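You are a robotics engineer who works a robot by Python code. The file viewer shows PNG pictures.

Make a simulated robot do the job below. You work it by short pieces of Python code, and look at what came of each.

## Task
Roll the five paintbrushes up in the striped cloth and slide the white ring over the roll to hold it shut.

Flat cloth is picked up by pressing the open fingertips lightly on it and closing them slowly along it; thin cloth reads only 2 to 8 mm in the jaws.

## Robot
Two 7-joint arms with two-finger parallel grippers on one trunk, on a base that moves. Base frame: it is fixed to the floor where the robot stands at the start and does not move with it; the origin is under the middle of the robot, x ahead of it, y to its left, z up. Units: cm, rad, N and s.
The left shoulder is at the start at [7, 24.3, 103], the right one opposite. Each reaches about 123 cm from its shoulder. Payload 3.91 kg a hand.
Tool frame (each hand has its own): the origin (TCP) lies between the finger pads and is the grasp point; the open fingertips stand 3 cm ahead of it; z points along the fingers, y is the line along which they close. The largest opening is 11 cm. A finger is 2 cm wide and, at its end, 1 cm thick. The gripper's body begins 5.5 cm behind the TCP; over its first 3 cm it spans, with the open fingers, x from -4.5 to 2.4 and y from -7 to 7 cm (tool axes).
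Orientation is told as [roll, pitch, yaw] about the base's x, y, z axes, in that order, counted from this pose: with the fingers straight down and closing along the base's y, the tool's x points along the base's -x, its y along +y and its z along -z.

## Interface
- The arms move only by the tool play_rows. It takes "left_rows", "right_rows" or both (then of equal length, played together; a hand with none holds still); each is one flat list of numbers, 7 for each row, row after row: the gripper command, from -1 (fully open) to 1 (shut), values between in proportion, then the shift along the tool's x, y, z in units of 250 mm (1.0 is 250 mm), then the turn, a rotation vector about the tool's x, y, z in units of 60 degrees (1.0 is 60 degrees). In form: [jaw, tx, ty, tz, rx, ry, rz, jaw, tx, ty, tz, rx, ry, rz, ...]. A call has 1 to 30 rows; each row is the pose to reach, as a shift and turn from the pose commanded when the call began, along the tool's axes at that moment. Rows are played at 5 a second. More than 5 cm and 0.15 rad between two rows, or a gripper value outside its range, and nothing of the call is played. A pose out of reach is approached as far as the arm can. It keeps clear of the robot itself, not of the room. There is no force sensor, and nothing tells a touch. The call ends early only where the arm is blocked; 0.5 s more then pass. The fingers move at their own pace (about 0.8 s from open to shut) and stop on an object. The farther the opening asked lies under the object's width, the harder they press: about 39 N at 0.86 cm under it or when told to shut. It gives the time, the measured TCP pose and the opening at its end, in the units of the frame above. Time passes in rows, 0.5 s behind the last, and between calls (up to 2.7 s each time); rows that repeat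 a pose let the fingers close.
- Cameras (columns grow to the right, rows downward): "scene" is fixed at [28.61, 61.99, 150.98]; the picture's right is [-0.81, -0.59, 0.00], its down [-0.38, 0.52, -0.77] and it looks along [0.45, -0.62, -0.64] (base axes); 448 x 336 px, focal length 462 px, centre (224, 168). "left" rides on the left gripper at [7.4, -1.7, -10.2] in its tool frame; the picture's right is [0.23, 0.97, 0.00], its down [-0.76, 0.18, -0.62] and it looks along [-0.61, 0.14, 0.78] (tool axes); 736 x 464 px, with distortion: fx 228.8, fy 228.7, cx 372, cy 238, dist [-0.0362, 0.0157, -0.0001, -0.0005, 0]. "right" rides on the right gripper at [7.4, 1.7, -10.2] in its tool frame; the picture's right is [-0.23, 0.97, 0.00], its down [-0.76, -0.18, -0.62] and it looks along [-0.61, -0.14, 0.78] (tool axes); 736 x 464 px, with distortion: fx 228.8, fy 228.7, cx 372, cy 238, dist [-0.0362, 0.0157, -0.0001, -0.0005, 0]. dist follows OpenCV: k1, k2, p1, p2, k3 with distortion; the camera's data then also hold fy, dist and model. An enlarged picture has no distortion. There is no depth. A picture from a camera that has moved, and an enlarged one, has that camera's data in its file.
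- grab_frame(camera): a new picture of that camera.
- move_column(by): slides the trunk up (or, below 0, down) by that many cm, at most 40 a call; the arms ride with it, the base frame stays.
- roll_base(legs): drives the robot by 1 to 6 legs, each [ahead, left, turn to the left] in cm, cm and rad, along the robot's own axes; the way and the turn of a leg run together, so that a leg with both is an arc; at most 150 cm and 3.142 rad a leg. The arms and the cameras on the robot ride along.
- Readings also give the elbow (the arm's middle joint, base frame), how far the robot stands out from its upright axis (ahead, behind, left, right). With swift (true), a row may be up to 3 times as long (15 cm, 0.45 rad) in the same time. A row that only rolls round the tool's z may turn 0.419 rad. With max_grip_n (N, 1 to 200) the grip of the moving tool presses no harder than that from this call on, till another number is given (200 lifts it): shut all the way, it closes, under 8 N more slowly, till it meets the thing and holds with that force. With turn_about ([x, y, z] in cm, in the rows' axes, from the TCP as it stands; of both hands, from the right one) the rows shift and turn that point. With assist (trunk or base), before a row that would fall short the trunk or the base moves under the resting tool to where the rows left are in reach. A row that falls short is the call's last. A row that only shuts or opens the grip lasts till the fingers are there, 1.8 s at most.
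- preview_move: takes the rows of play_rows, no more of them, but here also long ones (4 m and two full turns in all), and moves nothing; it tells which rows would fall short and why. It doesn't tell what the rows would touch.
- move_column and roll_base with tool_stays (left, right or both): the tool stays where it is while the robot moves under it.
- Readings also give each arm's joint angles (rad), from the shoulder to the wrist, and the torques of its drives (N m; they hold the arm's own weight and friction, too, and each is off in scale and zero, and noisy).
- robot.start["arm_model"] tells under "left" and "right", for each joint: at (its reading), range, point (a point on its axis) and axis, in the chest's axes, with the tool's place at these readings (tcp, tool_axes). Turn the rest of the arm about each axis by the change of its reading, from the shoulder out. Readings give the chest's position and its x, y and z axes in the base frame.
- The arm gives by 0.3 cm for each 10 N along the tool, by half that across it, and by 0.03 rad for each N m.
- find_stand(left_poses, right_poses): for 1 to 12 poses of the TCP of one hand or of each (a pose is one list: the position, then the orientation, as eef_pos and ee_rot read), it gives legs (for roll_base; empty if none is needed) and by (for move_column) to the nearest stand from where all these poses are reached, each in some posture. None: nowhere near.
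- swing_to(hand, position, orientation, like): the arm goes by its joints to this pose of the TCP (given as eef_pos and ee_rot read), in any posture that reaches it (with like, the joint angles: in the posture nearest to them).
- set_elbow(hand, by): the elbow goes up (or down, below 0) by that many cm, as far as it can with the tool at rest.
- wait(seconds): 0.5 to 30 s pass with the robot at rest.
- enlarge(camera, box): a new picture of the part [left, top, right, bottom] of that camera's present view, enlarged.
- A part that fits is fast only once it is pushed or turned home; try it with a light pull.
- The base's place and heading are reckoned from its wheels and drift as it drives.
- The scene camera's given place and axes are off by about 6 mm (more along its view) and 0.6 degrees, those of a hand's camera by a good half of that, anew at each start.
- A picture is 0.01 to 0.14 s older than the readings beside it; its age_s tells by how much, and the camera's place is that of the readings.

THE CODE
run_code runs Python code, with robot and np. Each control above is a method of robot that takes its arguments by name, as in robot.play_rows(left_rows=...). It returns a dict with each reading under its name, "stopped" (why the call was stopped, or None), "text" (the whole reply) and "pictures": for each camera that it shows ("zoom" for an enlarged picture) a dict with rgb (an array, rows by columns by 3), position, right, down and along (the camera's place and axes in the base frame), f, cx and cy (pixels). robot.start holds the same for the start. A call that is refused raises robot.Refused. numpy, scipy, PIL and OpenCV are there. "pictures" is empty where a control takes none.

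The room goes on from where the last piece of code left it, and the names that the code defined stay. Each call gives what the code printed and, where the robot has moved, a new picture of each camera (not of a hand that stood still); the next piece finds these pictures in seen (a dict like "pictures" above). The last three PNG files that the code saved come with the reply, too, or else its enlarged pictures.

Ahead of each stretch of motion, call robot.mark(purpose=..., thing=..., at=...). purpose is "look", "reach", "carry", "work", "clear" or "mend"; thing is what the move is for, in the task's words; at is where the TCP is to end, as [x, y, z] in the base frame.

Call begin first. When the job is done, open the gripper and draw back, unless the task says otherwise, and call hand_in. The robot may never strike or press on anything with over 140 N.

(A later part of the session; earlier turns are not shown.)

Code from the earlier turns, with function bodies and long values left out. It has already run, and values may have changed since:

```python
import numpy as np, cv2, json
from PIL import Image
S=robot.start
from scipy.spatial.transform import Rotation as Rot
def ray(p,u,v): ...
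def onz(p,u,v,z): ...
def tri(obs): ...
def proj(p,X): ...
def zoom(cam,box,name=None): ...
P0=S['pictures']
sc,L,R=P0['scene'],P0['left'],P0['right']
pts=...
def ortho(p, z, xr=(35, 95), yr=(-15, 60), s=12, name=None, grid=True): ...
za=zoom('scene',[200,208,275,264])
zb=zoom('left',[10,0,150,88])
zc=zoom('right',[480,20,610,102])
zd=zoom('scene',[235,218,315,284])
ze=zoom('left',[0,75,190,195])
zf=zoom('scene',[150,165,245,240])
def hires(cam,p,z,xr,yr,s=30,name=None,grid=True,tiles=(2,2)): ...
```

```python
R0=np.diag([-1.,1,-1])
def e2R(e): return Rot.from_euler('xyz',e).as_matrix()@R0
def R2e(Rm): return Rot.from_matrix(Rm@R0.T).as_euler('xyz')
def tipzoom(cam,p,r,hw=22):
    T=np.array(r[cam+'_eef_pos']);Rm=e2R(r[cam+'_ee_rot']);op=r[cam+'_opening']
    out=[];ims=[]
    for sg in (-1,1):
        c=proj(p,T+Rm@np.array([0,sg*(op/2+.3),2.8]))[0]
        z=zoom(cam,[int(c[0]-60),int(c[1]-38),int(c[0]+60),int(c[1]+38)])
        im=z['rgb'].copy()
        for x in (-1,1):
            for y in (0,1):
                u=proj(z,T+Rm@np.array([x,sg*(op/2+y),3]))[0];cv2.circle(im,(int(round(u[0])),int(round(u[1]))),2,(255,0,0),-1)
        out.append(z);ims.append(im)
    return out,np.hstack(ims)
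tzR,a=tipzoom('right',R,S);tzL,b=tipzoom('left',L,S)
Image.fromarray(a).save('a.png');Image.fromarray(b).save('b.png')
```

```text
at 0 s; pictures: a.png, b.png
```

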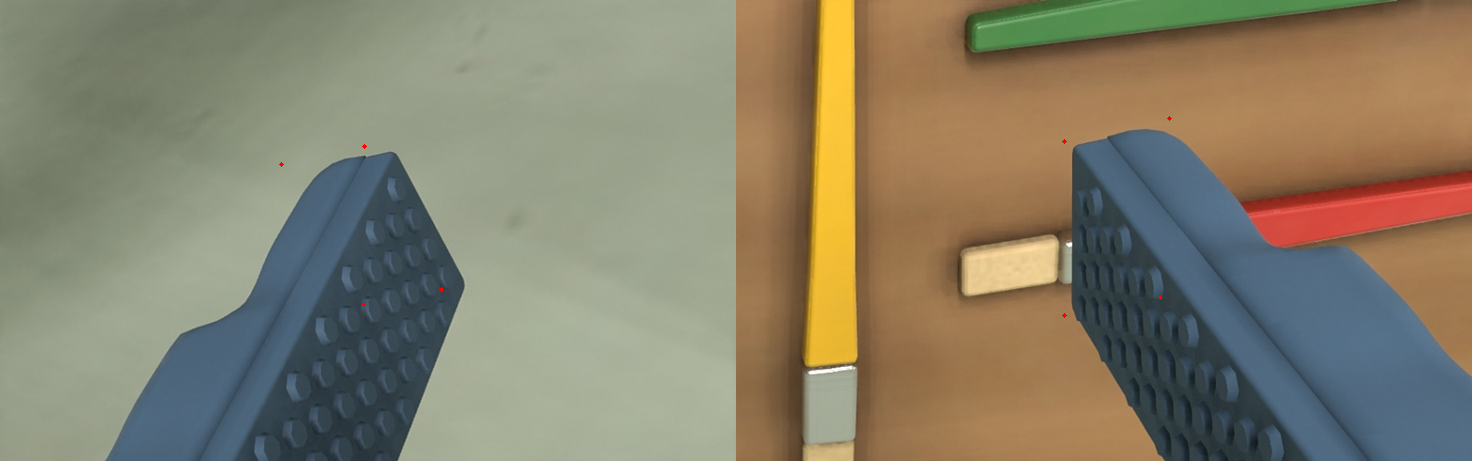

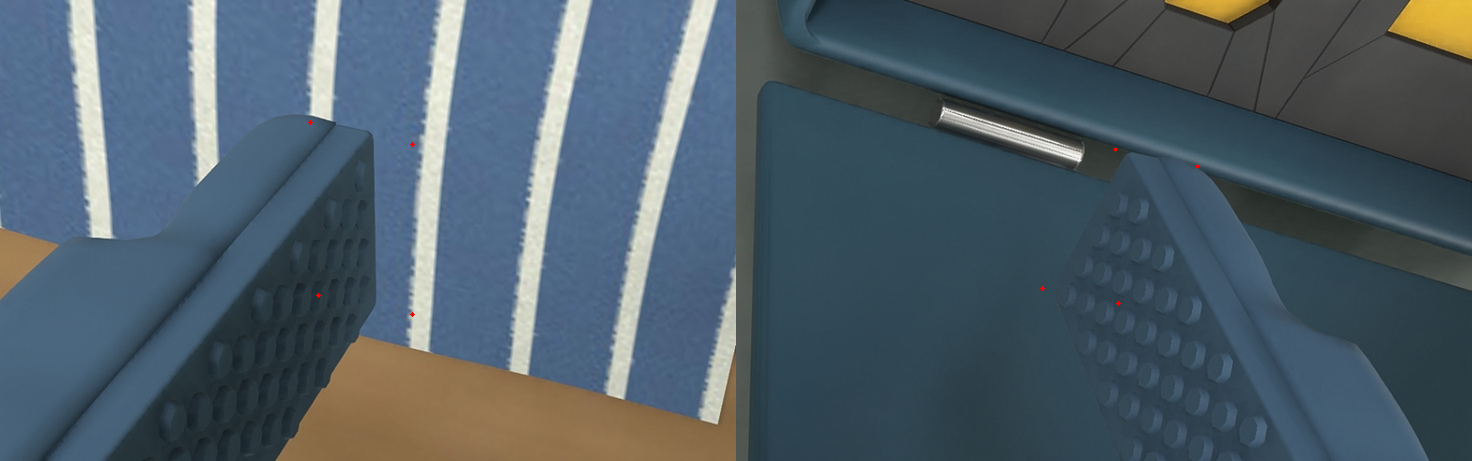

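```python
from scipy.optimize import least_squares
CAL={c:np.zeros(6) for c in ('scene','left','right')}
def corr(p,cam,c=None):
    c=CAL[cam] if c is None else c
    M=np.stack([p['right'],p['down'],p['along']],1)
    U,_,V=np.linalg.svd(M);M=U@V
    M2=M@Rot.from_rotvec(c[3:]).as_matrix()
    q=dict(p);q['position']=np.array(p['position'])+M@c[:3];q['right'],q['down'],q['along']=M2.T
    return q
def slim(p): return {k:v for k,v in p.items() if k!='rgb'}
TIPOBS=[]
def addtips(cam,zs,r,px):
    T=np.array(r[cam+'_eef_pos']);Rm=e2R(r[cam+'_ee_rot']);op=r[cam+'_opening']
    for (sg,x),(u,v) in px.items():
        i=0 if sg<0 else 1
        TIPOBS.append((cam,slim(zs[i]),u-736*i,v,T,Rm,sg,x,op))
addtips('right',tzR,S,{(-1,1):(395,150),(-1,-1):(465.5,286),(1,1):(1073,146),(1,-1):(1072.5,314)})
addtips('left',tzL,S,{(-1,1):(373,132),(-1,-1):(376,305),(1,1):(1128,151),(1,-1):(1057,287)})
def patch(cam,p,X,hw=1.3,s=50):
    n=int(2*hw*s);g=(np.arange(n)-(n-1)/2)/s
    G=np.stack([np.repeat(X[0]-g,n),np.tile(X[1]-g,n),np.full(n*n,X[2])],1)
    uv=proj(corr(p,cam),G);h,w=p['rgb'].shape[:2]
    if uv.min()<1 or uv[:,0].max()>w-1 or uv[:,1].max()>h-1: return None,None
    c=uv.mean(0);hw_=max(w/12,np.ptp(uv[:,0])/2+3,(np.ptp(uv[:,1])/2+3)*w/h);hh=hw_*h/w
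    z=zoom(cam,[int(max(0,c[0]-hw_)),int(max(0,c[1]-hh)),int(min(w,c[0]+hw_)),int(min(h,c[1]+hh))])
    uv=proj(corr(z,cam),G).reshape(n,n,2).astype(np.float32)
    return cv2.remap(z['rgb'],uv[...,0],uv[...,1],cv2.INTER_CUBIC),slim(z)
h2w=lambda u,v:np.array([82-v/36,48-u/36,84.0])
FE={f'f{i}':h2w(*uv) for i,uv in enumerate([(174,49),(281,58),(390,65),(499,70),(606,80),(714,95),(823,112),(932,122),(1030,130)])}
FE.update({f'n{i}':h2w(*uv) for i,uv in enumerate([(88,920),(198,923),(307,931),(415,943),(524,954),(633,963),(742,973),(851,984),(948,995)])})
PT={}
rows=[]
for cam in ('left','right','scene'):
    row=[]
    for k,X in FE.items():
        im,z=patch(cam,P0[cam],X,hw=1.6,s=25)
        PT[cam,k]=(im,z);row.append(im if im is not None else np.zeros((80,80,3),np.uint8))
    rows.append(np.hstack(row))
Image.fromarray(np.vstack(rows)).save('a.png')
```

```text
at 0 s; pictures: a.png
```

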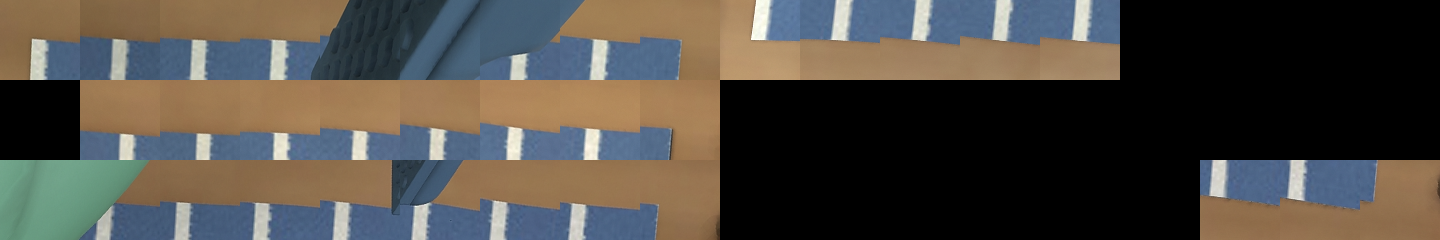

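```python
OBS=[]
def stripe_end(cam,p,k,X,hw=1.4,s=50):
    im,z=patch(cam,p,X,hw,s)
    if im is None: return None
    f=im.astype(float);n=len(f)
    m=((f.min(2)>150)&(f[...,2]>0.8*f[...,0])).astype(np.uint8)
    nl,lab,st,cen=cv2.connectedComponentsWithStats(m)
    if nl<2: return None
    i=1+np.argmax(st[1:,4]);m=lab==i;w=m.sum(1);rr=np.where(w>0.3*s)[0]
    if len(rr)<0.5*s: return None
    r=rr[0] if k[0]=='f' else rr[-1];d=1 if k[0]=='f' else -1
    if r<3 or r>n-4: return None
    rs=r+d*np.arange(4,int(.45*s));cs=[np.where(m[q])[0].mean() for q in rs]
    c=np.polyval(np.polyfit(rs,cs,1),r) if False else np.mean(cs)+0.09*(np.mean(rs)-r)
    Xw=np.array([X[0]-(r-.5*d-(n-1)/2)/s,X[1]-(c-(n-1)/2)/s,X[2]])
    u,v=proj(corr(z,cam),Xw)[0]
    OBS.append((cam,z,u,v,k));return Xw
for cam,ks in dict(left='f0 f1 f2 f3 f7 n0 n1 n2 n3 n4',right='f1 f2 f3 f4 f5 f6 f7',scene='f2 f3 f4 f6 f7 n6 n7').items():
    for k in ks.split():
        X=FE[k]+(np.array([0,.8,0]) if cam=='scene' else 0)
        print(cam,k,np.round(stripe_end(cam,P0[cam],k,X),2))
MAN=[]  # other points, free in z
def man(cam,z,u,v,k,X=None):
    OBS.append((cam,slim(z),u,v,k))
    if k not in FE: FE[k]=onz(z,u,v,84.5)
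for k,o in pts.items():
    if k in('teal tip','red tip','green tip','green bristle','yel bristle'): continue
    for (p,u,v),cam in zip(o,('scene','left','right')): man(cam,p,u-.25,v-.25,'T'+k)
def fit(verbose=True):
    global ZC
    keys=sorted({o[4] for o in OBS});cams=['scene','left','right']
    x0=np.concatenate([np.concatenate([CAL[c] for c in cams]),[84.0,0.03,3.0,1.0]]+[FE[k] for k in keys])
    def res(x,full=False):
        C={c:x[6*i:6*i+6] for i,c in enumerate(cams)};zc,pad,tz,hw=x[18:22];Pp={k:x[22+3*i:25+3*i] for i,k in enumerate(keys)}
        r=[];e=[]
        for c in cams:
            f=2 if c=='scene' else 1
            r+=list(C[c][:3]/(.3*f))+list(C[c][3:]/(.0055*f))
        r+=[(pad-.03)/.04,(tz-3)/.03,(hw-1)/.05]
        for cam,z,u,v,T,Rm,sg,xx,op in TIPOBS:
            X=T+Rm@np.array([xx*hw,sg*(op/2+pad),tz]);q=corr(z,cam,C[cam]);d=(X-q['position'])@q['along']
            ee=(proj(q,X)[0]-[u,v])*d/z['f'];r+=list(ee/.025);e.append(('tip',cam,ee))
        for cam,z,u,v,k in OBS:
            q=corr(z,cam,C[cam]);d=(Pp[k]-q['position'])@q['along']
            ee=(proj(q,Pp[k])[0]-[u,v])*d/z['f'];r+=list(ee/(.2 if k[0]=='T' else .06));e.append((k,cam,ee))
        for k in keys:
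            if k[0] in 'fn': r.append((Pp[k][2]-zc)/.02)
            elif k[0]=='T': r.append((Pp[k][2]-zc+.1)/.1)
        return (e,C,Pp) if full else np.array(r)
    s=least_squares(res,x0,loss='soft_l1',f_scale=2)
    e,C,Pp=res(s.x,True);CAL.update(C);FE.update(Pp);ZC=s.x[18]
    cov=np.linalg.pinv(s.jac.T@s.jac)
    print('zc,pad,tz,hw',s.x[18:22].round(3),'sd z',np.sqrt(cov[18,18]).round(3),'rms',np.sqrt(np.mean([a[2]**2 for a in e])).round(3))
    for c in cams: print(c,CAL[c].round(4))
    if verbose: print([(a,b,c.round(2).tolist()) for a,b,c in e if np.abs(c).max()>.08])
fit()
print({k:v.round(2).tolist() for k,v in FE.items()})
```

```text
left f0 [80.64 43.18 84.  ]
left f1 [80.39 40.18 84.  ]
left f2 [80.17 37.18 84.  ]
left f3 [80.04 34.15 84.  ]
left f7 [78.61 22.07 84.  ]
left n0 [56.44 45.6  84.  ]
left n1 [56.34 42.53 84.  ]
left n2 [56.12 39.49 84.  ]
left n3 [55.79 36.47 84.  ]
left n4 [55.46 33.46 84.  ]
right f1 [79.81 39.88 84.  ]
right f2 [79.63 36.99 84.  ]
right f3 [79.54 34.07 84.  ]
right f4 [79.34 31.14 84.  ]
right f5 [79.   28.23 84.  ]
right f6 [78.57 25.3  84.  ]
right f7 [78.23 22.38 84.  ]
scene f2 [80.07 37.81 84.  ]
scene f3 [79.92 34.83 84.  ]
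scene f4 [79.68 31.85 84.  ]
scene f6 [78.83 25.92 84.  ]
scene f7 [78.45 22.94 84.  ]
scene n6 [55.11 28.31 84.  ]
scene n7 [54.69 25.35 84.  ]
zc,pad,tz,hw [8.4014e+01 3.6000e-02 2.9990e+00 9.6600e-01] sd z 0.225 rms 0.021
scene [ 0.0819 -0.1032  0.2892  0.0015  0.0009 -0.0032]
left [ 1.072e-01  1.090e-02  6.527e-01  4.200e-03 -7.000e-04  4.000e-04]
right [-0.2184  0.0012 -0.4055 -0.0034  0.      0.0046]
[]
{'f0': [80.45, 43.34, 84.01], 'f1': [80.18, 40.39, 84.01], 'f2': [79.99, 37.44, 84.01], 'f3': [79.85, 34.46, 84.01], 'f4': [79.63, 31.48, 84.01], 'f5': [79.28, 28.52, 84.01], 'f6': [78.82, 25.55, 84.01], 'f7': [78.45, 22.58, 84.01], 'f8': [78.39, 19.39, 84.0], 'n0': [56.66, 45.74, 84.01], 'n1': [56.56, 42.71, 84.01], 'n2': [56.34, 39.71, 84.01], 'n3': [56.01, 36.74, 84.01], 'n4': [55.69, 33.77, 84.01], 'n5': [55.25, 30.42, 84.0], 'n6': [55.13, 27.89, 84.01], 'n7': [54.71, 24.93, 84.01], 'n8': [54.36, 21.67, 84.0], 'Tcloth far right': [78.13, 19.97, 83.94], 'Ttable far right': [90.57, -9.61, 83.9]}
at 0 s; pictures: 079_zoom.png, 080_zoom.png, 081_zoom.png
```

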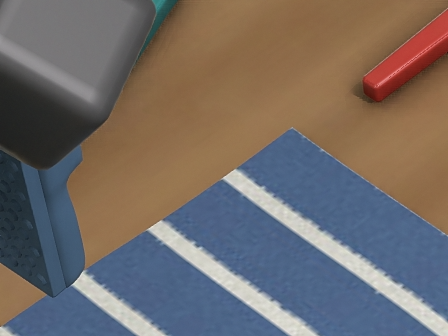

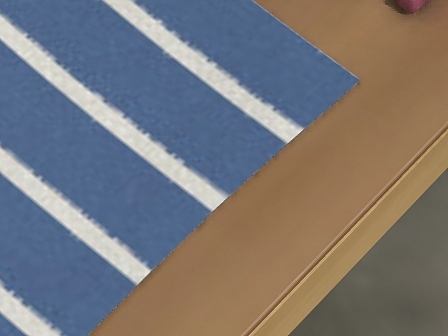

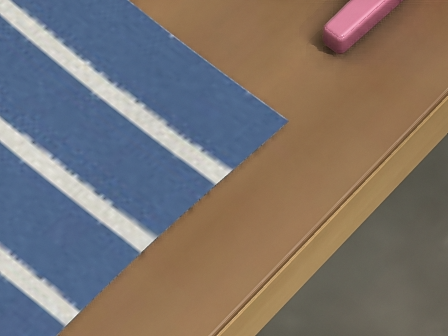

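```python
_hires=hires
def hires(cam,p,z,xr,yr,s=30,name=None,grid=True,tiles=(2,2),st=2):
    H=int((xr[1]-xr[0])*s);W=int((yr[1]-yr[0])*s)
    X=xr[1]-(np.arange(H)+.5)/s;Y=yr[1]-(np.arange(W)+.5)/s
    G=np.stack([np.repeat(X,W),np.tile(Y,H),np.full(H*W,z)],1).reshape(H,W,3)
    out=np.zeros((H,W,3),np.uint8);h,w=p['rgb'].shape[:2];pc=corr(p,cam)
    for ri in np.array_split(np.arange(H),tiles[0]):
        for ci in np.array_split(np.arange(W),tiles[1]):
            g=G[ri[0]:ri[-1]+1,ci[0]:ci[-1]+1];uv=proj(pc,g.reshape(-1,3))
            b=[max(0,uv[:,0].min()-4),max(0,uv[:,1].min()-4),min(w,uv[:,0].max()+4),min(h,uv[:,1].max()+4)]
            if b[2]-b[0]<12 or b[3]-b[1]<12: continue
            zp=zoom(cam,[int(v) for v in b])
            uv=proj(corr(zp,cam),g.reshape(-1,3)).reshape(g.shape[0],g.shape[1],2).astype(np.float32)
            out[ri[0]:ri[-1]+1,ci[0]:ci[-1]+1]=cv2.remap(zp['rgb'],uv[...,0],uv[...,1],cv2.INTER_CUBIC)
    im=out.copy()
    if grid:
        for x in range(int(np.ceil(xr[0]/st))*st,int(xr[1])+1,st):
            r=int((xr[1]-x)*s);ov=im.copy();cv2.line(ov,(0,r),(W,r),(255,255,255),1);im=cv2.addWeighted(ov,.2,im,.8,0);cv2.putText(im,str(x),(2,r-2),0,.45,(255,255,0),1)
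        for y in range(int(np.ceil(yr[0]/st))*st,int(yr[1])+1,st):
            c=int((yr[1]-y)*s);ov=im.copy();cv2.line(ov,(c,0),(c,H),(255,255,255),1);im=cv2.addWeighted(ov,.2,im,.8,0);cv2.putText(im,str(y),(c+2,12),0,.45,(255,255,0),1)
    if name: Image.fromarray(im).save(name)
    return im
hires('scene',sc,84.7,(50,92),(-8,30),s=25,name='h1.png',tiles=(3,3))
hires('right',R,84.7,(50,92),(-8,30),s=25,name='h2.png',tiles=(3,3));0
```

```text
at 0 s; pictures: h1.png, h2.png
```

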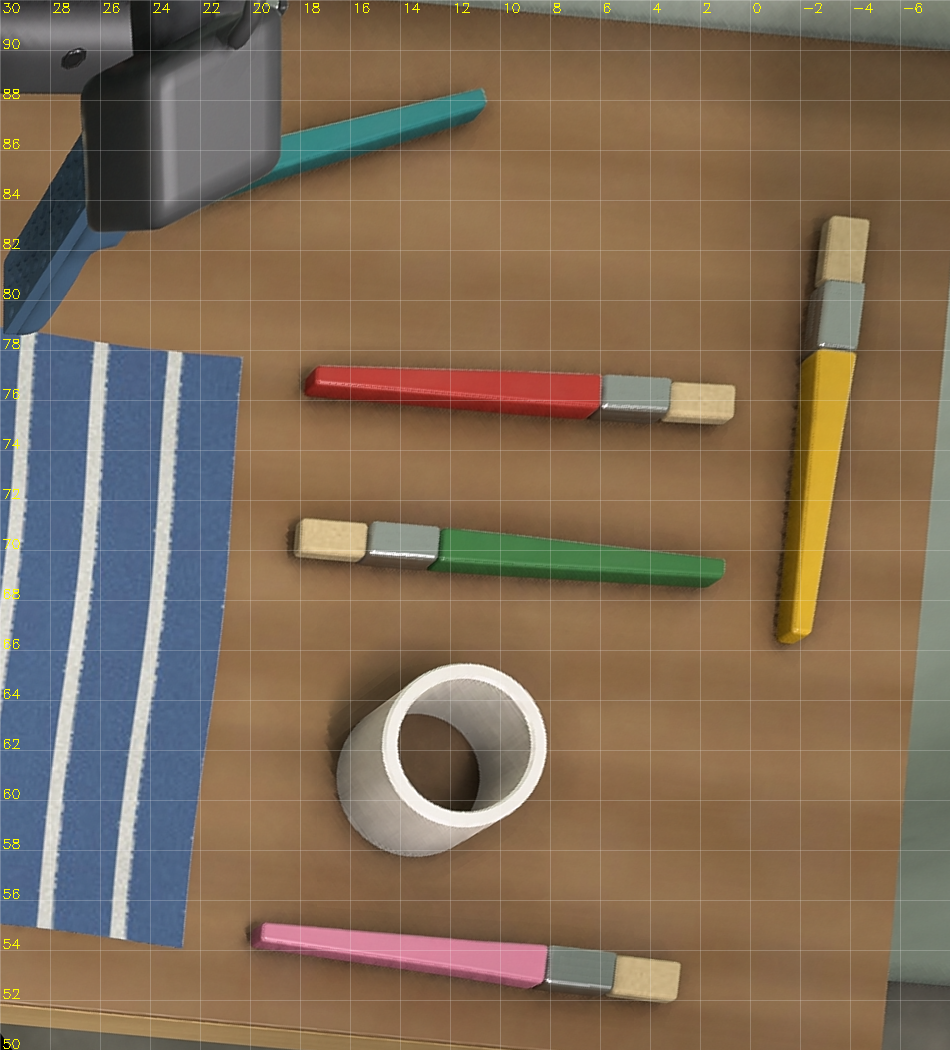

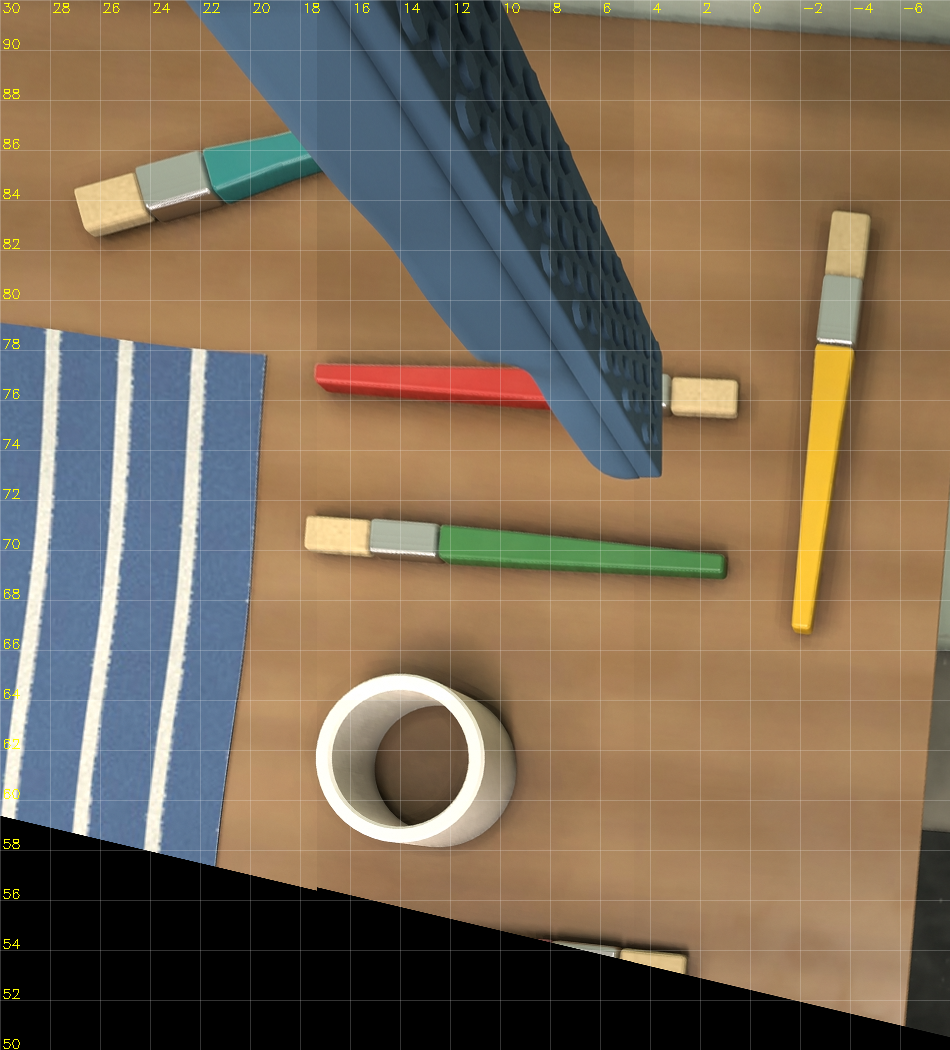

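```python
Rc=corr(R,'right')
print('wall foot',[onz(Rc,u/2,v/2,0).round(1) for u,v in [(384,347),(560,319),(762,290)]])
print('table far',[onz(Rc,u/2,v/2,83.9).round(1) for u,v in [(790,520),(1160,480),(1345,461)]])
def totool(p,r,cam,u,v,ax,val):
    T=np.array(r[cam+'_eef_pos']);Rm=e2R(r[cam+'_ee_rot']);o,d=ray(corr(p,cam),u,v);o=Rm.T@(o-T);d=Rm.T@d
    return o+d*(val-o[ax])/d[ax]
for uv in [(360,710),(1183,604),(392,640),(1090,498),(1165,525),(380,718),(1170,628)]:
    print(uv,totool(R,S,'right',uv[0]/2,uv[1]/2,0,2.4).round(1))
AM=S['arm_model']
def fk(h,q,ch):
    m=AM[h];T=np.eye(4);Pts=[];Ax=[]
    for i in range(7):
        a=np.array(m['axis'][i],float);a/=np.linalg.norm(a);p=np.array(m['point'][i],float)
        Pts.append(T[:3,:3]@p+T[:3,3]);Ax.append(T[:3,:3]@a)
        Rm=Rot.from_rotvec(a*(q[i]-m['at'][i])).as_matrix();D=np.eye(4);D[:3,:3]=Rm;D[:3,3]=p-Rm@p;T=T@D
    tcp=T[:3,:3]@m['tcp']+T[:3,3];Rt=T[:3,:3]@np.array(m['tool_axes']).T
    cp,cA=ch
    return cA@tcp+cp,cA@Rt,np.array(Pts)@cA.T+cp
def chest(r): return np.array(r['chest position']),np.array(r['chest axes']).T
for h in('left','right'):
    t,Rt,Pp=fk(h,S[h+'_joint angles'],chest(S));print(h,t.round(2),R2e(Rt).round(3),Pp.round(1).tolist())
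print(S['text'])
```

```text
wall foot [array([  81.8, -114.8,    0. ]), array([ 86.3, -63.5,   0. ]), array([ 91.5, -10.2,   0. ])]
table far [array([90.6, -9.6, 83.9]), array([93.9, 28.2, 83.9]), array([95.4, 45. , 83.9])]
(360, 710) [ 2.4 -5.2 -7.4]
(1183, 604) [ 2.4  5.4 -7.4]
(392, 640) [ 2.4 -5.4 -6.3]
(1090, 498) [ 2.4  5.4 -5.6]
(1165, 525) [ 2.4  5.9 -6.3]
(380, 718) [ 2.4 -4.7 -7.6]
(1170, 628) [ 2.4  5.1 -7.6]
left [ 61.73  44.06 111.41] [ 0.022 -0.011  0.   ] [[6.9, 15.5, 103.0], [6.9, 24.2, 103.0], [12.5, 39.4, 103.9], [28.5, 73.7, 107.8], [40.7, 66.0, 115.6], [61.5, 43.6, 130.4], [61.6, 43.8, 124.9]]
right [ 62.45 -10.28 109.1 ] [ 0.017 -0.008 -0.   ] [[6.9, -15.6, 103.0], [6.9, -24.3, 103.0], [19.9, -34.0, 103.2], [52.1, -54.2, 105.6], [57.7, -40.8, 113.4], [62.3, -10.6, 128.1], [62.3, -10.5, 122.6]]
t: 0.0
left_eef_pos: [62.86, 46.18, 110.17]
left_ee_rot: [0.002, -0.003, 0.0]
left_opening: 11.0
left_joint angles: [1.728, 1.215, -1.201, 1.962, 1.813, -2.03, 0.808]
left_joint torques: [29.16, -5.81, 14.88, -1.69, 0.22, -0.04, 0.49]
left_elbow: [28.71, 73.67, 107.99]
right_eef_pos: [63.38, -8.14, 108.99]
right_ee_rot: [-0.003, -0.001, -0.001]
right_opening: 10.99
right_joint angles: [1.59, 0.644, -1.075, 2.005, -1.332, 2.002, -1.723]
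right_joint torques: [42.41, 0.96, 15.17, -2.8, 0.33, -0.1, 0.22]
right_elbow: [52.02, -53.99, 105.54]
trunk travel left (down, up): [-47.5, 46.5]
robot x, y, heading: [-0.15, -0.31, 0.001]
stands out: [69.5, 27.0, 84.9, 61.3]
chest position: [0.81, 1.97, 103.14]
chest axes: [[1.0, -0.0002, -0.0086], [0.0, 0.9998, -0.0195], [0.0086, 0.0195, 0.9998]]
at 0 s; pictures: none, as the robot has not moved
```

```python
Lc=corr(L,'left')
for zh in (86,89,92):
    a=onz(Lc,395,198,zh);b=onz(Lc,560,247,zh);n=(b-a)/np.linalg.norm(b-a)
    o,d=ray(Lc,678,463);c=o+d*((b-o)@n)/(d@n);o,d=ray(Lc,392,286);e=o+d*((a-o)@n)/(d@n)
    print(zh,a.round(1),b.round(1),c.round(1),e.round(1))
from scipy.spatial.transform import Slerp
D=np.pi/180
CMD={h:[np.array(S[h+'_eef_pos'],float),e2R(S[h+'_ee_rot']),11.0] for h in('left','right')}
LAST=S
def Rz(a): return Rot.from_euler('z',a*D).as_matrix()
def Rx(a): return Rot.from_euler('x',a*D).as_matrix()
def Ry(a): return Rot.from_euler('y',a*D).as_matrix()
def Y(a): return Rz(a)@R0
def W(p=None,R=None,j=None,v=4.4,n=None,w=.135): return dict(p=p,R=R,j=j,v=v,n=n,w=w)
def plan(paths,sm=1.5):
    # paths: hand -> waypoints; equal counts are timed together
    hs=list(paths);K={}
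    for h in hs:
        k=[list(CMD[h])]
        for w in paths[h]: k.append([np.array(w['p'],float) if w['p'] is not None else k[-1][0],w['R'] if w['R'] is not None else k[-1][1],w['j'] if w['j'] is not None else k[-1][2]])
        K[h]=k
    dur={h:[w['n'] if w['n'] else max(.5,np.linalg.norm(K[h][i+1][0]-K[h][i][0])/w['v'],Rot.from_matrix(K[h][i].__getitem__(1).T@K[h][i+1][1]).magnitude()/w['w']) for i,w in enumerate(paths[h])] for h in hs}
    if len(hs)==2 and len(dur[hs[0]])==len(dur[hs[1]]):
        m=np.maximum(dur[hs[0]],dur[hs[1]]);dur={h:m for h in hs}
    T=max(sum(d) for d in dur.values());N=int(np.ceil(T+sm-1e-6));sc_=(N-sm)/T
    out={}
    for h in hs:
        t=np.concatenate([[0],np.cumsum(dur[h])])*sc_;k=K[h];sl=Slerp(t,Rot.from_matrix([a[1] for a in k]));Pp=np.array([a[0] for a in k]);J=[a[2] for a in k]
        o=[]
        for i in range(1,N+1):
            ts=np.clip(i-np.linspace(0,sm,7),0,t[-1])
            o.append((np.array([np.interp(ts,t,Pp[:,c]).mean() for c in range(3)]),sl(ts).mean().as_matrix(),float(np.interp(ts,t,J).mean())))
        out[h]=o
    return out
def torows(h,o):
    p0,Rm,_=CMD[h];r=[]
    for p,Rr,j in o: r+=[float(np.clip(1-2*j/11,-1,1))]+list(Rm.T@(p-p0)/25)+list(Rot.from_matrix(Rm.T@Rr).as_rotvec()/(60*D))
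    return [float(x) for x in r]
def report(r,hs):
    for h in hs:
        p=np.array(r[h+'_eef_pos']);e=Rot.from_matrix(e2R(r[h+'_ee_rot'])@CMD[h][1].T).as_rotvec()
        print(h,'pos',p,'err',(p-CMD[h][0]).round(2),'rot err',e.round(3),'open',r[h+'_opening'],'q',np.round(r[h+'_joint angles'],2).tolist(),'elbow',r[h+'_elbow'])
    print('t',r['t'],'stopped',r['stopped'])
def go(paths,sm=1.5,preview=False,quiet=False,**kw):
    global LAST
    o=plan(paths,sm);N=len(next(iter(o.values())))
    if preview:
        idx=np.unique(np.linspace(0,N-1,min(N,30)).round().astype(int))
        print(N,'rows:',robot.preview_move(**{h+'_rows':torows(h,[o[h][i] for i in idx]) for h in o})['text']);return
    for part in np.array_split(np.arange(N),int(np.ceil(N/30))):
        r=robot.play_rows(**{h+'_rows':torows(h,[o[h][i] for i in part]) for h in o},**kw)
        for h in o: CMD[h]=list(o[h][part[-1]])
        LAST=r
        if r['stopped']: print(r['text']);report(r,list(o));raise RuntimeError('stopped')
    if not quiet: print(N,'rows');report(r,list(o))
    return r
TY=-5.5
U=Rz(TY)[:,0];V=Rz(TY)[:,1];Zv=np.array([0,0,1.])
BR=dict(red=((76.3,4.6),-3.6),green=((70.45,13.8),-4.1),pink=((53.35,6.7),-6.3),yellow=((79.55,-3.6),-96.8),teal=((84.8,23.05),15.4))
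p1=dict(right=[W([76.3,4.6,94],Y(-93.6),4.0)],left=[W([60,54,111],Rz(TY)@Rx(-12)@Y(-90),11)])
go(p1,preview=True)
```

```text
86 [72.8 52.6 86. ] [75.6 87.8 86. ] [ 83.4  87.1 115.1] [ 77.   52.3 101.2]
89 [71.2 51.9 89. ] [73.8 83.9 89. ] [ 80.9  83.4 115.5] [ 75.1  51.6 102.9]
92 [69.7 51.2 92. ] [72.1 80.1 92. ] [ 78.5  79.6 115.9] [ 73.2  50.9 104.5]
14 rows: every row is in reach
at 0 s; pictures: scene
```

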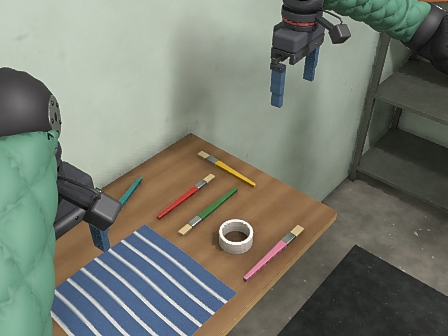

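```python
robot.mark(purpose='reach',thing='red paintbrush',at=[76.3,4.6,87.1])
r=go(p1);print(r['chest position'],r['chest axes'])
```

```text
14 rows
right pos [76.31  4.49 94.04] err [ 0.01 -0.11  0.04] rot err [-0.005  0.    -0.001] open 3.99 q [1.7, 0.44, -1.55, 1.71, -1.44, 1.61, -0.24] elbow [57.01, -43.85, 109.93]
left pos [ 59.6   53.95 110.99] err [-0.4  -0.05 -0.01] rot err [-0.002  0.004  0.005] open 11.0 q [1.63, 1.36, -1.07, 1.9, 1.96, -1.99, -0.98] elbow [21.23, 76.4, 105.85]
t 4.2 stopped None
[0.98, 2.13, 103.2] [[1.0, -0.0002, -0.0088], [0.0, 0.9998, -0.0208], [0.0088, 0.0208, 0.9997]]
at 4 s; pictures: scene, right, left
```

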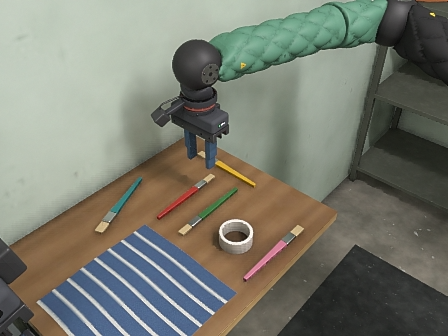

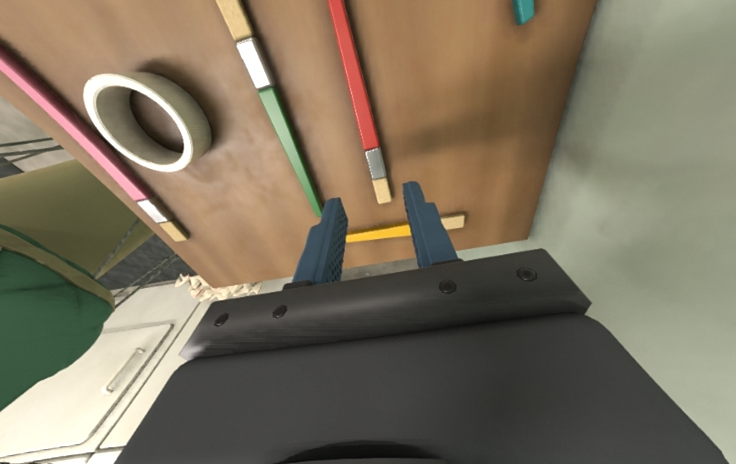

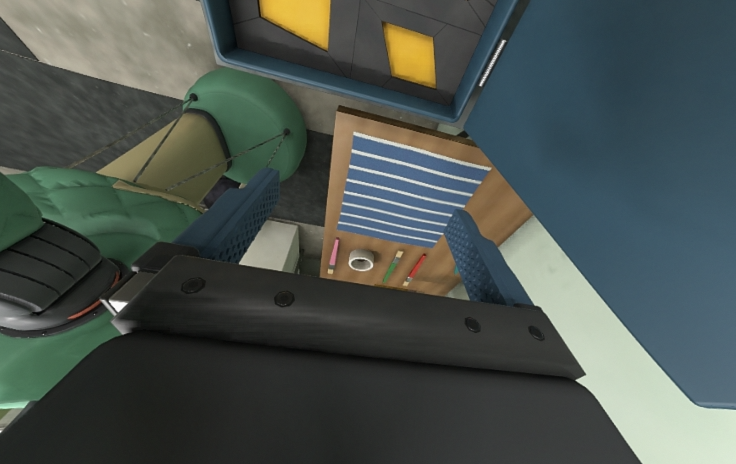

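```python
P1=dict(seen);r1=r
for cam,ks in dict(left='f0 f1 f2 f3 n0 n1 n2 n3 n4 n5 n6 n7',scene='f0 f1 f2 f3 f4 f5 f6 f7 n5').items():
    for k in ks.split():
        x=stripe_end(cam,P1[cam],k,FE[k]);print(cam,k,None if x is None else np.round(x-FE[k],2),end='; ')
hires('right',P1['right'],84.7,(50,92),(-8,30),s=25,name='h1.png',tiles=(3,3))
tzR,a=tipzoom('right',P1['right'],r1);Image.fromarray(a).save('a.png')
```

```text
left f0 [-0.1   0.02  0.  ]; left f1 [-0.1   0.03  0.  ]; left f2 [-0.12  0.03  0.  ]; left f3 [-0.16  0.05  0.  ]; left n0 [-0.18  0.03  0.  ]; left n1 [-0.16  0.04  0.  ]; left n2 [-0.16  0.07  0.  ]; left n3 [-0.16  0.1   0.  ]; left n4 [-0.16  0.13  0.  ]; left n5 [0.04 0.52 0.  ]; left n6 [-0.14  0.1   0.  ]; left n7 [-0.12  0.14  0.  ]; scene f0 [0.04 0.02 0.  ]; scene f1 [0.04 0.01 0.  ]; scene f2 [ 0.02 -0.    0.  ]; scene f3 [ 0. -0.  0.]; scene f4 [0. 0. 0.]; scene f5 [-0.02 -0.01  0.  ]; scene f6 [-0.02  0.01  0.  ]; scene f7 [-0.02 -0.    0.  ]; scene n5 None;
at 4 s; pictures: h1.png, a.png
```

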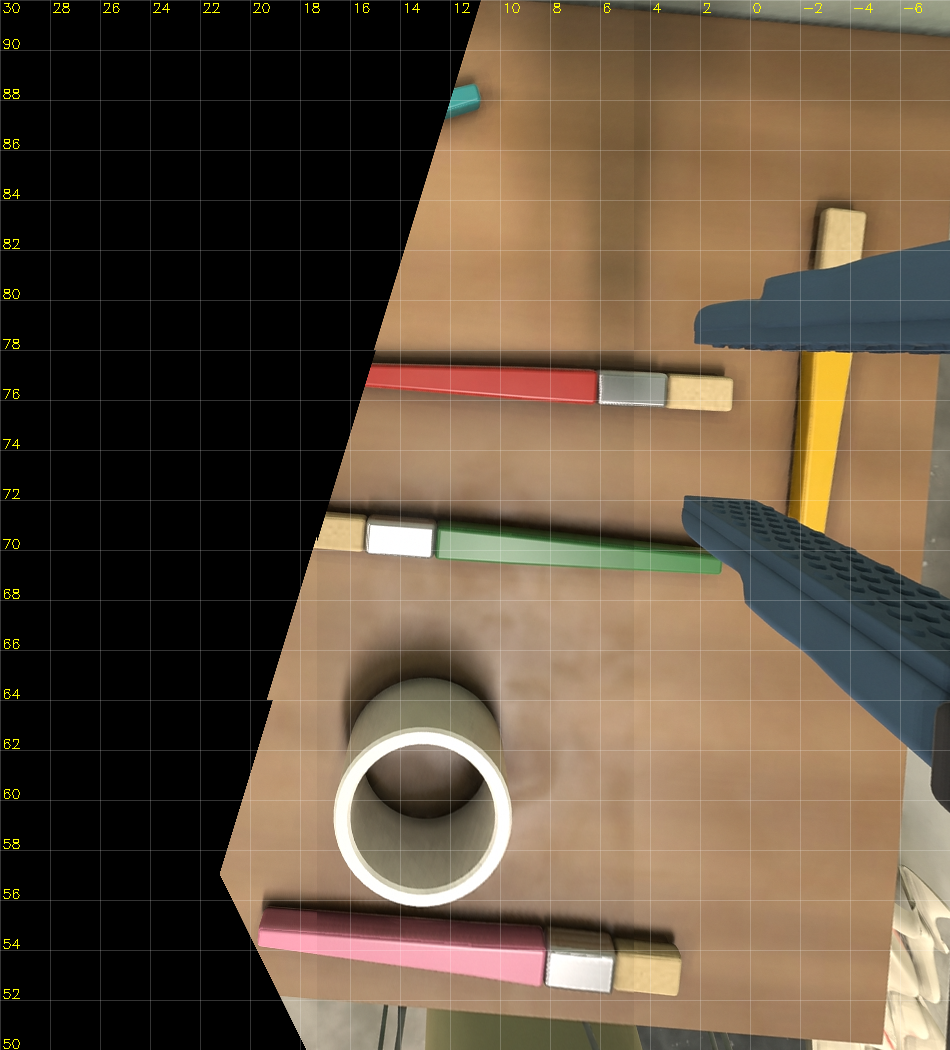

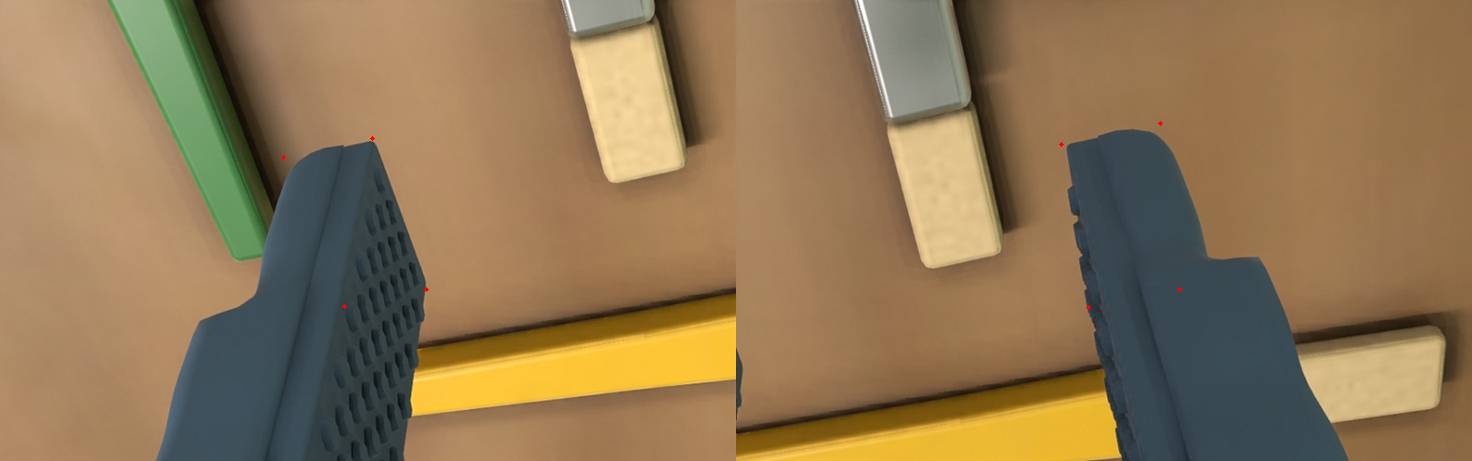

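```python
addtips('right',tzR,r1,{(-1,1):(375,140),(-1,-1):(427,284),(1,1):(1066,144)})
def oman(cam,p,k,u,v,z=84.7,x1=92,y1=30,s=25):
    X=np.array([x1-(v+.5)/s,y1-(u+.5)/s,z]);uv=proj(corr(p,cam),X)[0];OBS.append((cam,slim(p),uv[0],uv[1],k));FE.setdefault(k,X)
for k,o in {'Ring':[(464.5,745.5),(400.5,758.5),(423,817.5)],'Yend':[(850,217.5),(851,212.5),(845,210)],'Rend':[(735,400),(738,397.5),(732,394)],'Gtip':[(725,567),(727,565),(721,565)]}.items():
    for (cam,p),uv in zip([('scene',sc),('right',R),('right',P1['right'])],o): oman(cam,p,k,*uv)
fit()
print({k:v.round(2).tolist() for k,v in FE.items()})
```

```text
zc,pad,tz,hw [84.099  0.093  3.     0.977] sd z 0.116 rms 0.035
scene [ 0.3968 -0.1246  0.3399  0.0017 -0.0045 -0.0042]
left [ 3.380e-02 -1.150e-02  4.897e-01  1.400e-03  4.400e-03 -4.000e-04]
right [-0.1624 -0.0019 -0.4536 -0.0052  0.0012  0.005 ]
[('tip', 'right', [-0.13, 0.0]), ('tip', 'right', [-0.11, -0.01]), ('tip', 'right', [0.08, 0.02]), ('tip', 'right', [0.12, 0.02]), ('Ttable far right', 'scene', [0.04, 0.08]), ('Ttable far right', 'left', [-0.14, 0.12]), ('Ttable far right', 'right', [0.16, 0.05])]
{'f0': [80.49, 43.47, 84.1], 'f1': [80.23, 40.51, 84.1], 'f2': [80.03, 37.56, 84.1], 'f3': [79.9, 34.58, 84.1], 'f4': [79.69, 31.61, 84.1], 'f5': [79.33, 28.64, 84.1], 'f6': [78.88, 25.67, 84.1], 'f7': [78.52, 22.7, 84.1], 'f8': [78.39, 19.39, 84.0], 'n0': [56.61, 45.79, 84.1], 'n1': [56.53, 42.76, 84.1], 'n2': [56.32, 39.78, 84.1], 'n3': [56.0, 36.81, 84.1], 'n4': [55.68, 33.84, 84.1], 'n5': [55.44, 30.92, 84.1], 'n6': [55.17, 27.94, 84.1], 'n7': [54.77, 24.99, 84.1], 'n8': [54.36, 21.67, 84.0], 'Tcloth far right': [78.2, 20.1, 84.02], 'Ttable far right': [90.75, -9.41, 83.95], 'Ring': [61.32, 12.93, 86.71], 'Yend': [83.66, -3.97, 84.62], 'Rend': [76.27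, 0.59, 84.6], 'Gtip': [69.47, 1.05, 84.7]}
at 4 s; pictures: none, as the robot has not moved
```

```python
TY=-5.4;U=Rz(TY)[:,0];V=Rz(TY)[:,1]
PC=np.array([68.4,32.0,0]);ZG=87.15
def at(p,z): return np.array([p[0],p[1],z],float)
def shut(h='right',f=15,n=1):
    global LAST
    hs=[h] if isinstance(h,str) else h
    r=robot.play_rows(**{k+'_rows':[1,0,0,0,0,0,0]*n for k in hs},max_grip_n=f);LAST=r
    for k in hs: CMD[k][2]=0
    report(r,hs);return r
go(dict(right=[W([76.45,4.7,88.5],j=3.4,v=3),W([76.45,4.7,ZG],v=1.2)]))
r=shut()
assert 1.1<r['right_opening']<1.9
g=PC+.75*U-4.4*V
robot.mark(purpose='carry',thing='red paintbrush',at=at(g,87.3).tolist())
r=go(dict(right=[W([76.2,5.5,91],v=2.5),W(at(g-.7*V,90.5),Y(TY-90),v=4),W(at(g,88.5),v=1.5),W(at(g,87.35),v=.8)]))
```

```text
5 rows
right pos [76.37  4.4  87.76] err [-0.08 -0.3   0.61] rot err [ 0.002 -0.004 -0.001] open 3.39 q [1.64, 0.45, -1.58, 1.72, -1.51, 1.56, -0.24] elbow [57.35, -44.44, 106.81]
t 5.4 stopped None
right pos [76.45  4.46 87.13] err [ 0.   -0.24 -0.02] rot err [ 0.002 -0.003 -0.   ] open 0.0 q [1.64, 0.45, -1.59, 1.72, -1.52, 1.55, -0.24] elbow [57.12, -44.45, 106.08]
t 8.4 stopped None
Traceback (most recent call last):
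  File "code16", line 13, in <module>
    assert 1.1<r['right_opening']<1.9
           ^^^^^^^^^^^^^^^^^^^^^^^^^^
AssertionError
at 8 s; pictures: scene, right
```

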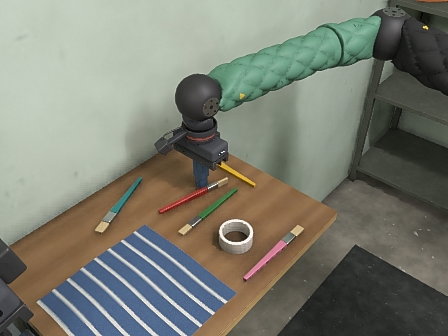

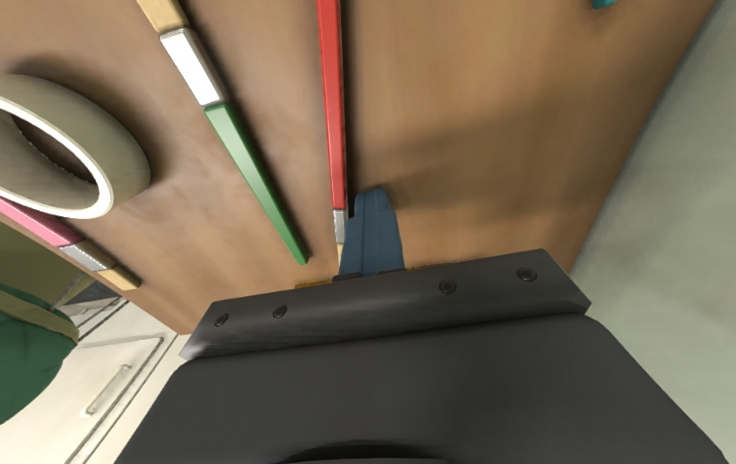

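```python
print(r['text'])
za=zoom('scene',[160,160,240,220]);zb=zoom('right',[290,150,450,290]);zc=zoom('left',[360,225,480,300])
for n,z in zip('abc',[za,zb,zc]):
    im=Image.fromarray(z['rgb']);im.resize((int(im.width*1.6),int(im.height*1.6)),Image.LANCZOS).save(f'z{n}.png')
```

```text
t: 8.4
left_eef_pos: [59.69, 54.04, 110.95]
left_ee_rot: [-0.004, -0.212, -1.661]
left_opening: 11.0
left_joint angles: [1.627, 1.36, -1.072, 1.899, 1.958, -1.986, -0.981]
left_joint torques: [24.27, -3.51, 14.84, 0.27, 0.33, -0.05, 0.37]
left_elbow: [21.49, 76.23, 105.84]
right_eef_pos: [76.45, 4.46, 87.13]
right_ee_rot: [0.003, 0.002, -1.634]
right_opening: 0.0
right_joint angles: [1.635, 0.449, -1.587, 1.721, -1.517, 1.55, -0.236]
right_joint torques: [48.94, 0.97, 18.03, -1.36, 0.29, -0.14, 0.19]
right_elbow: [57.12, -44.45, 106.08]
right joints allow a turn about the tool's z of: [3.142, -2.618]
trunk travel left (down, up): [-47.5, 46.5]
robot x, y, heading: [-0.15, -0.31, 0.001]
stands out: [82.2, 27.0, 87.3, 49.8]
chest position: [0.9, 2.07, 103.44]
chest axes: [[1.0, -0.0002, -0.0088], [0.0, 0.9998, -0.0209], [0.0088, 0.0209, 0.9997]]
at 8 s; pictures: za.png, zb.png, zc.png
```

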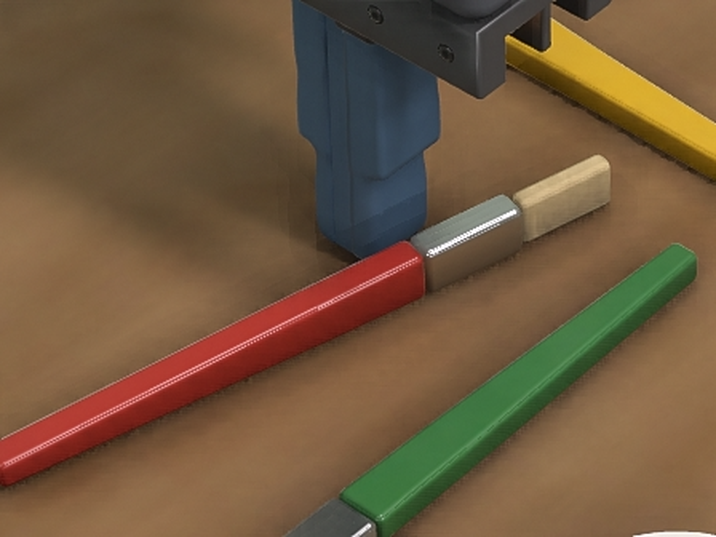

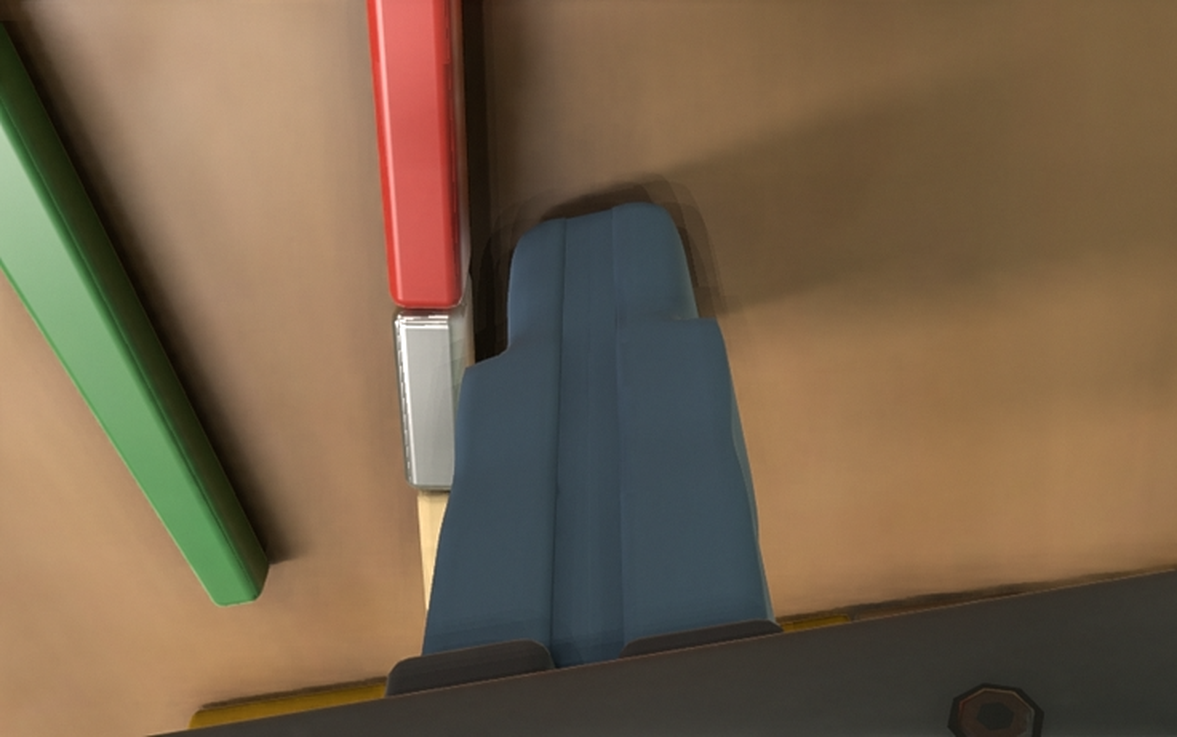

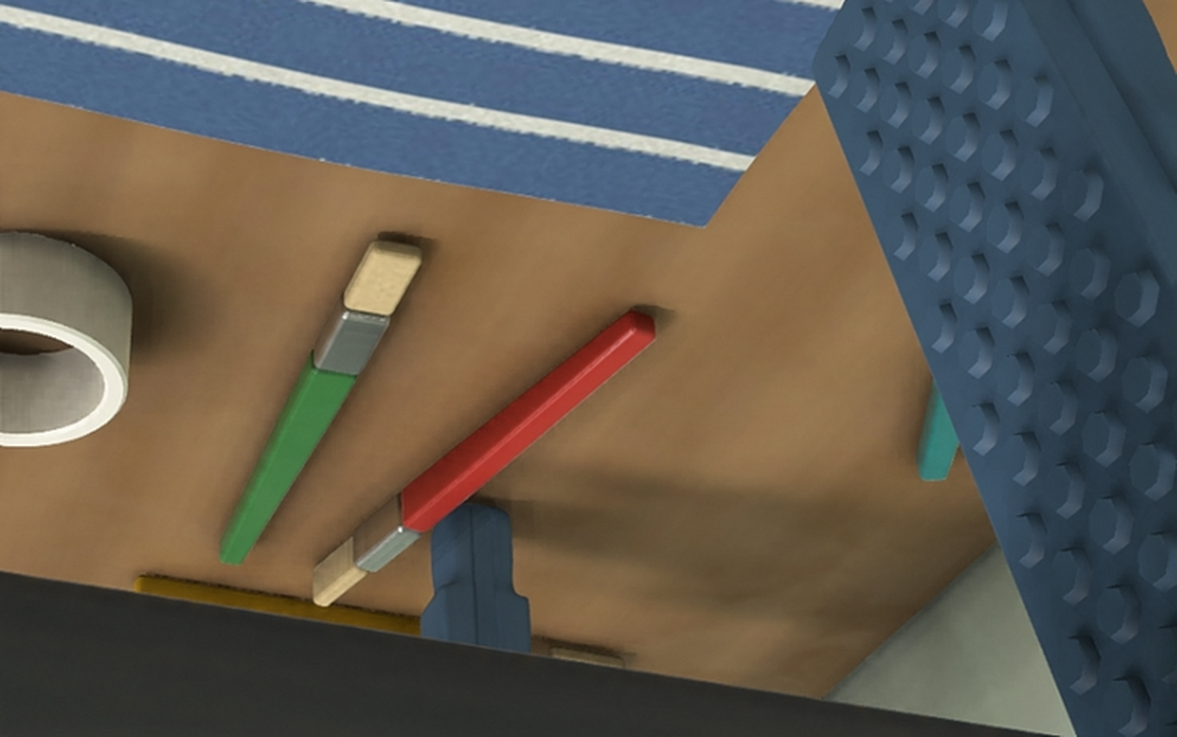

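```python
P2=dict(seen);r2=r
hires('right',P2['right'],84.7,(50,92),(-8,30),s=25,name='h1.png',tiles=(3,3))
hires('scene',P2['scene'],84.7,(66,84),(-4,20),s=40,name='h2.png',tiles=(2,2))
print(slim(P2['right']))
```

```text
{'position': array([78.61, 11.89, 97.28]), 'right': array([ 0.9577, -0.2879,  0.0013]), 'down': array([-0.2265, -0.7506,  0.6207]), 'along': array([-0.1778, -0.5947, -0.784 ]), 'f': 228.8, 'cx': 372.0, 'cy': 238.0, 'fy': 228.7, 'dist': array([-0.0362,  0.0157, -0.0001, -0.0005,  0.    ]), 'model': 'radial', 'age_s': 0.12}
at 8 s; pictures: h1.png, h2.png
```

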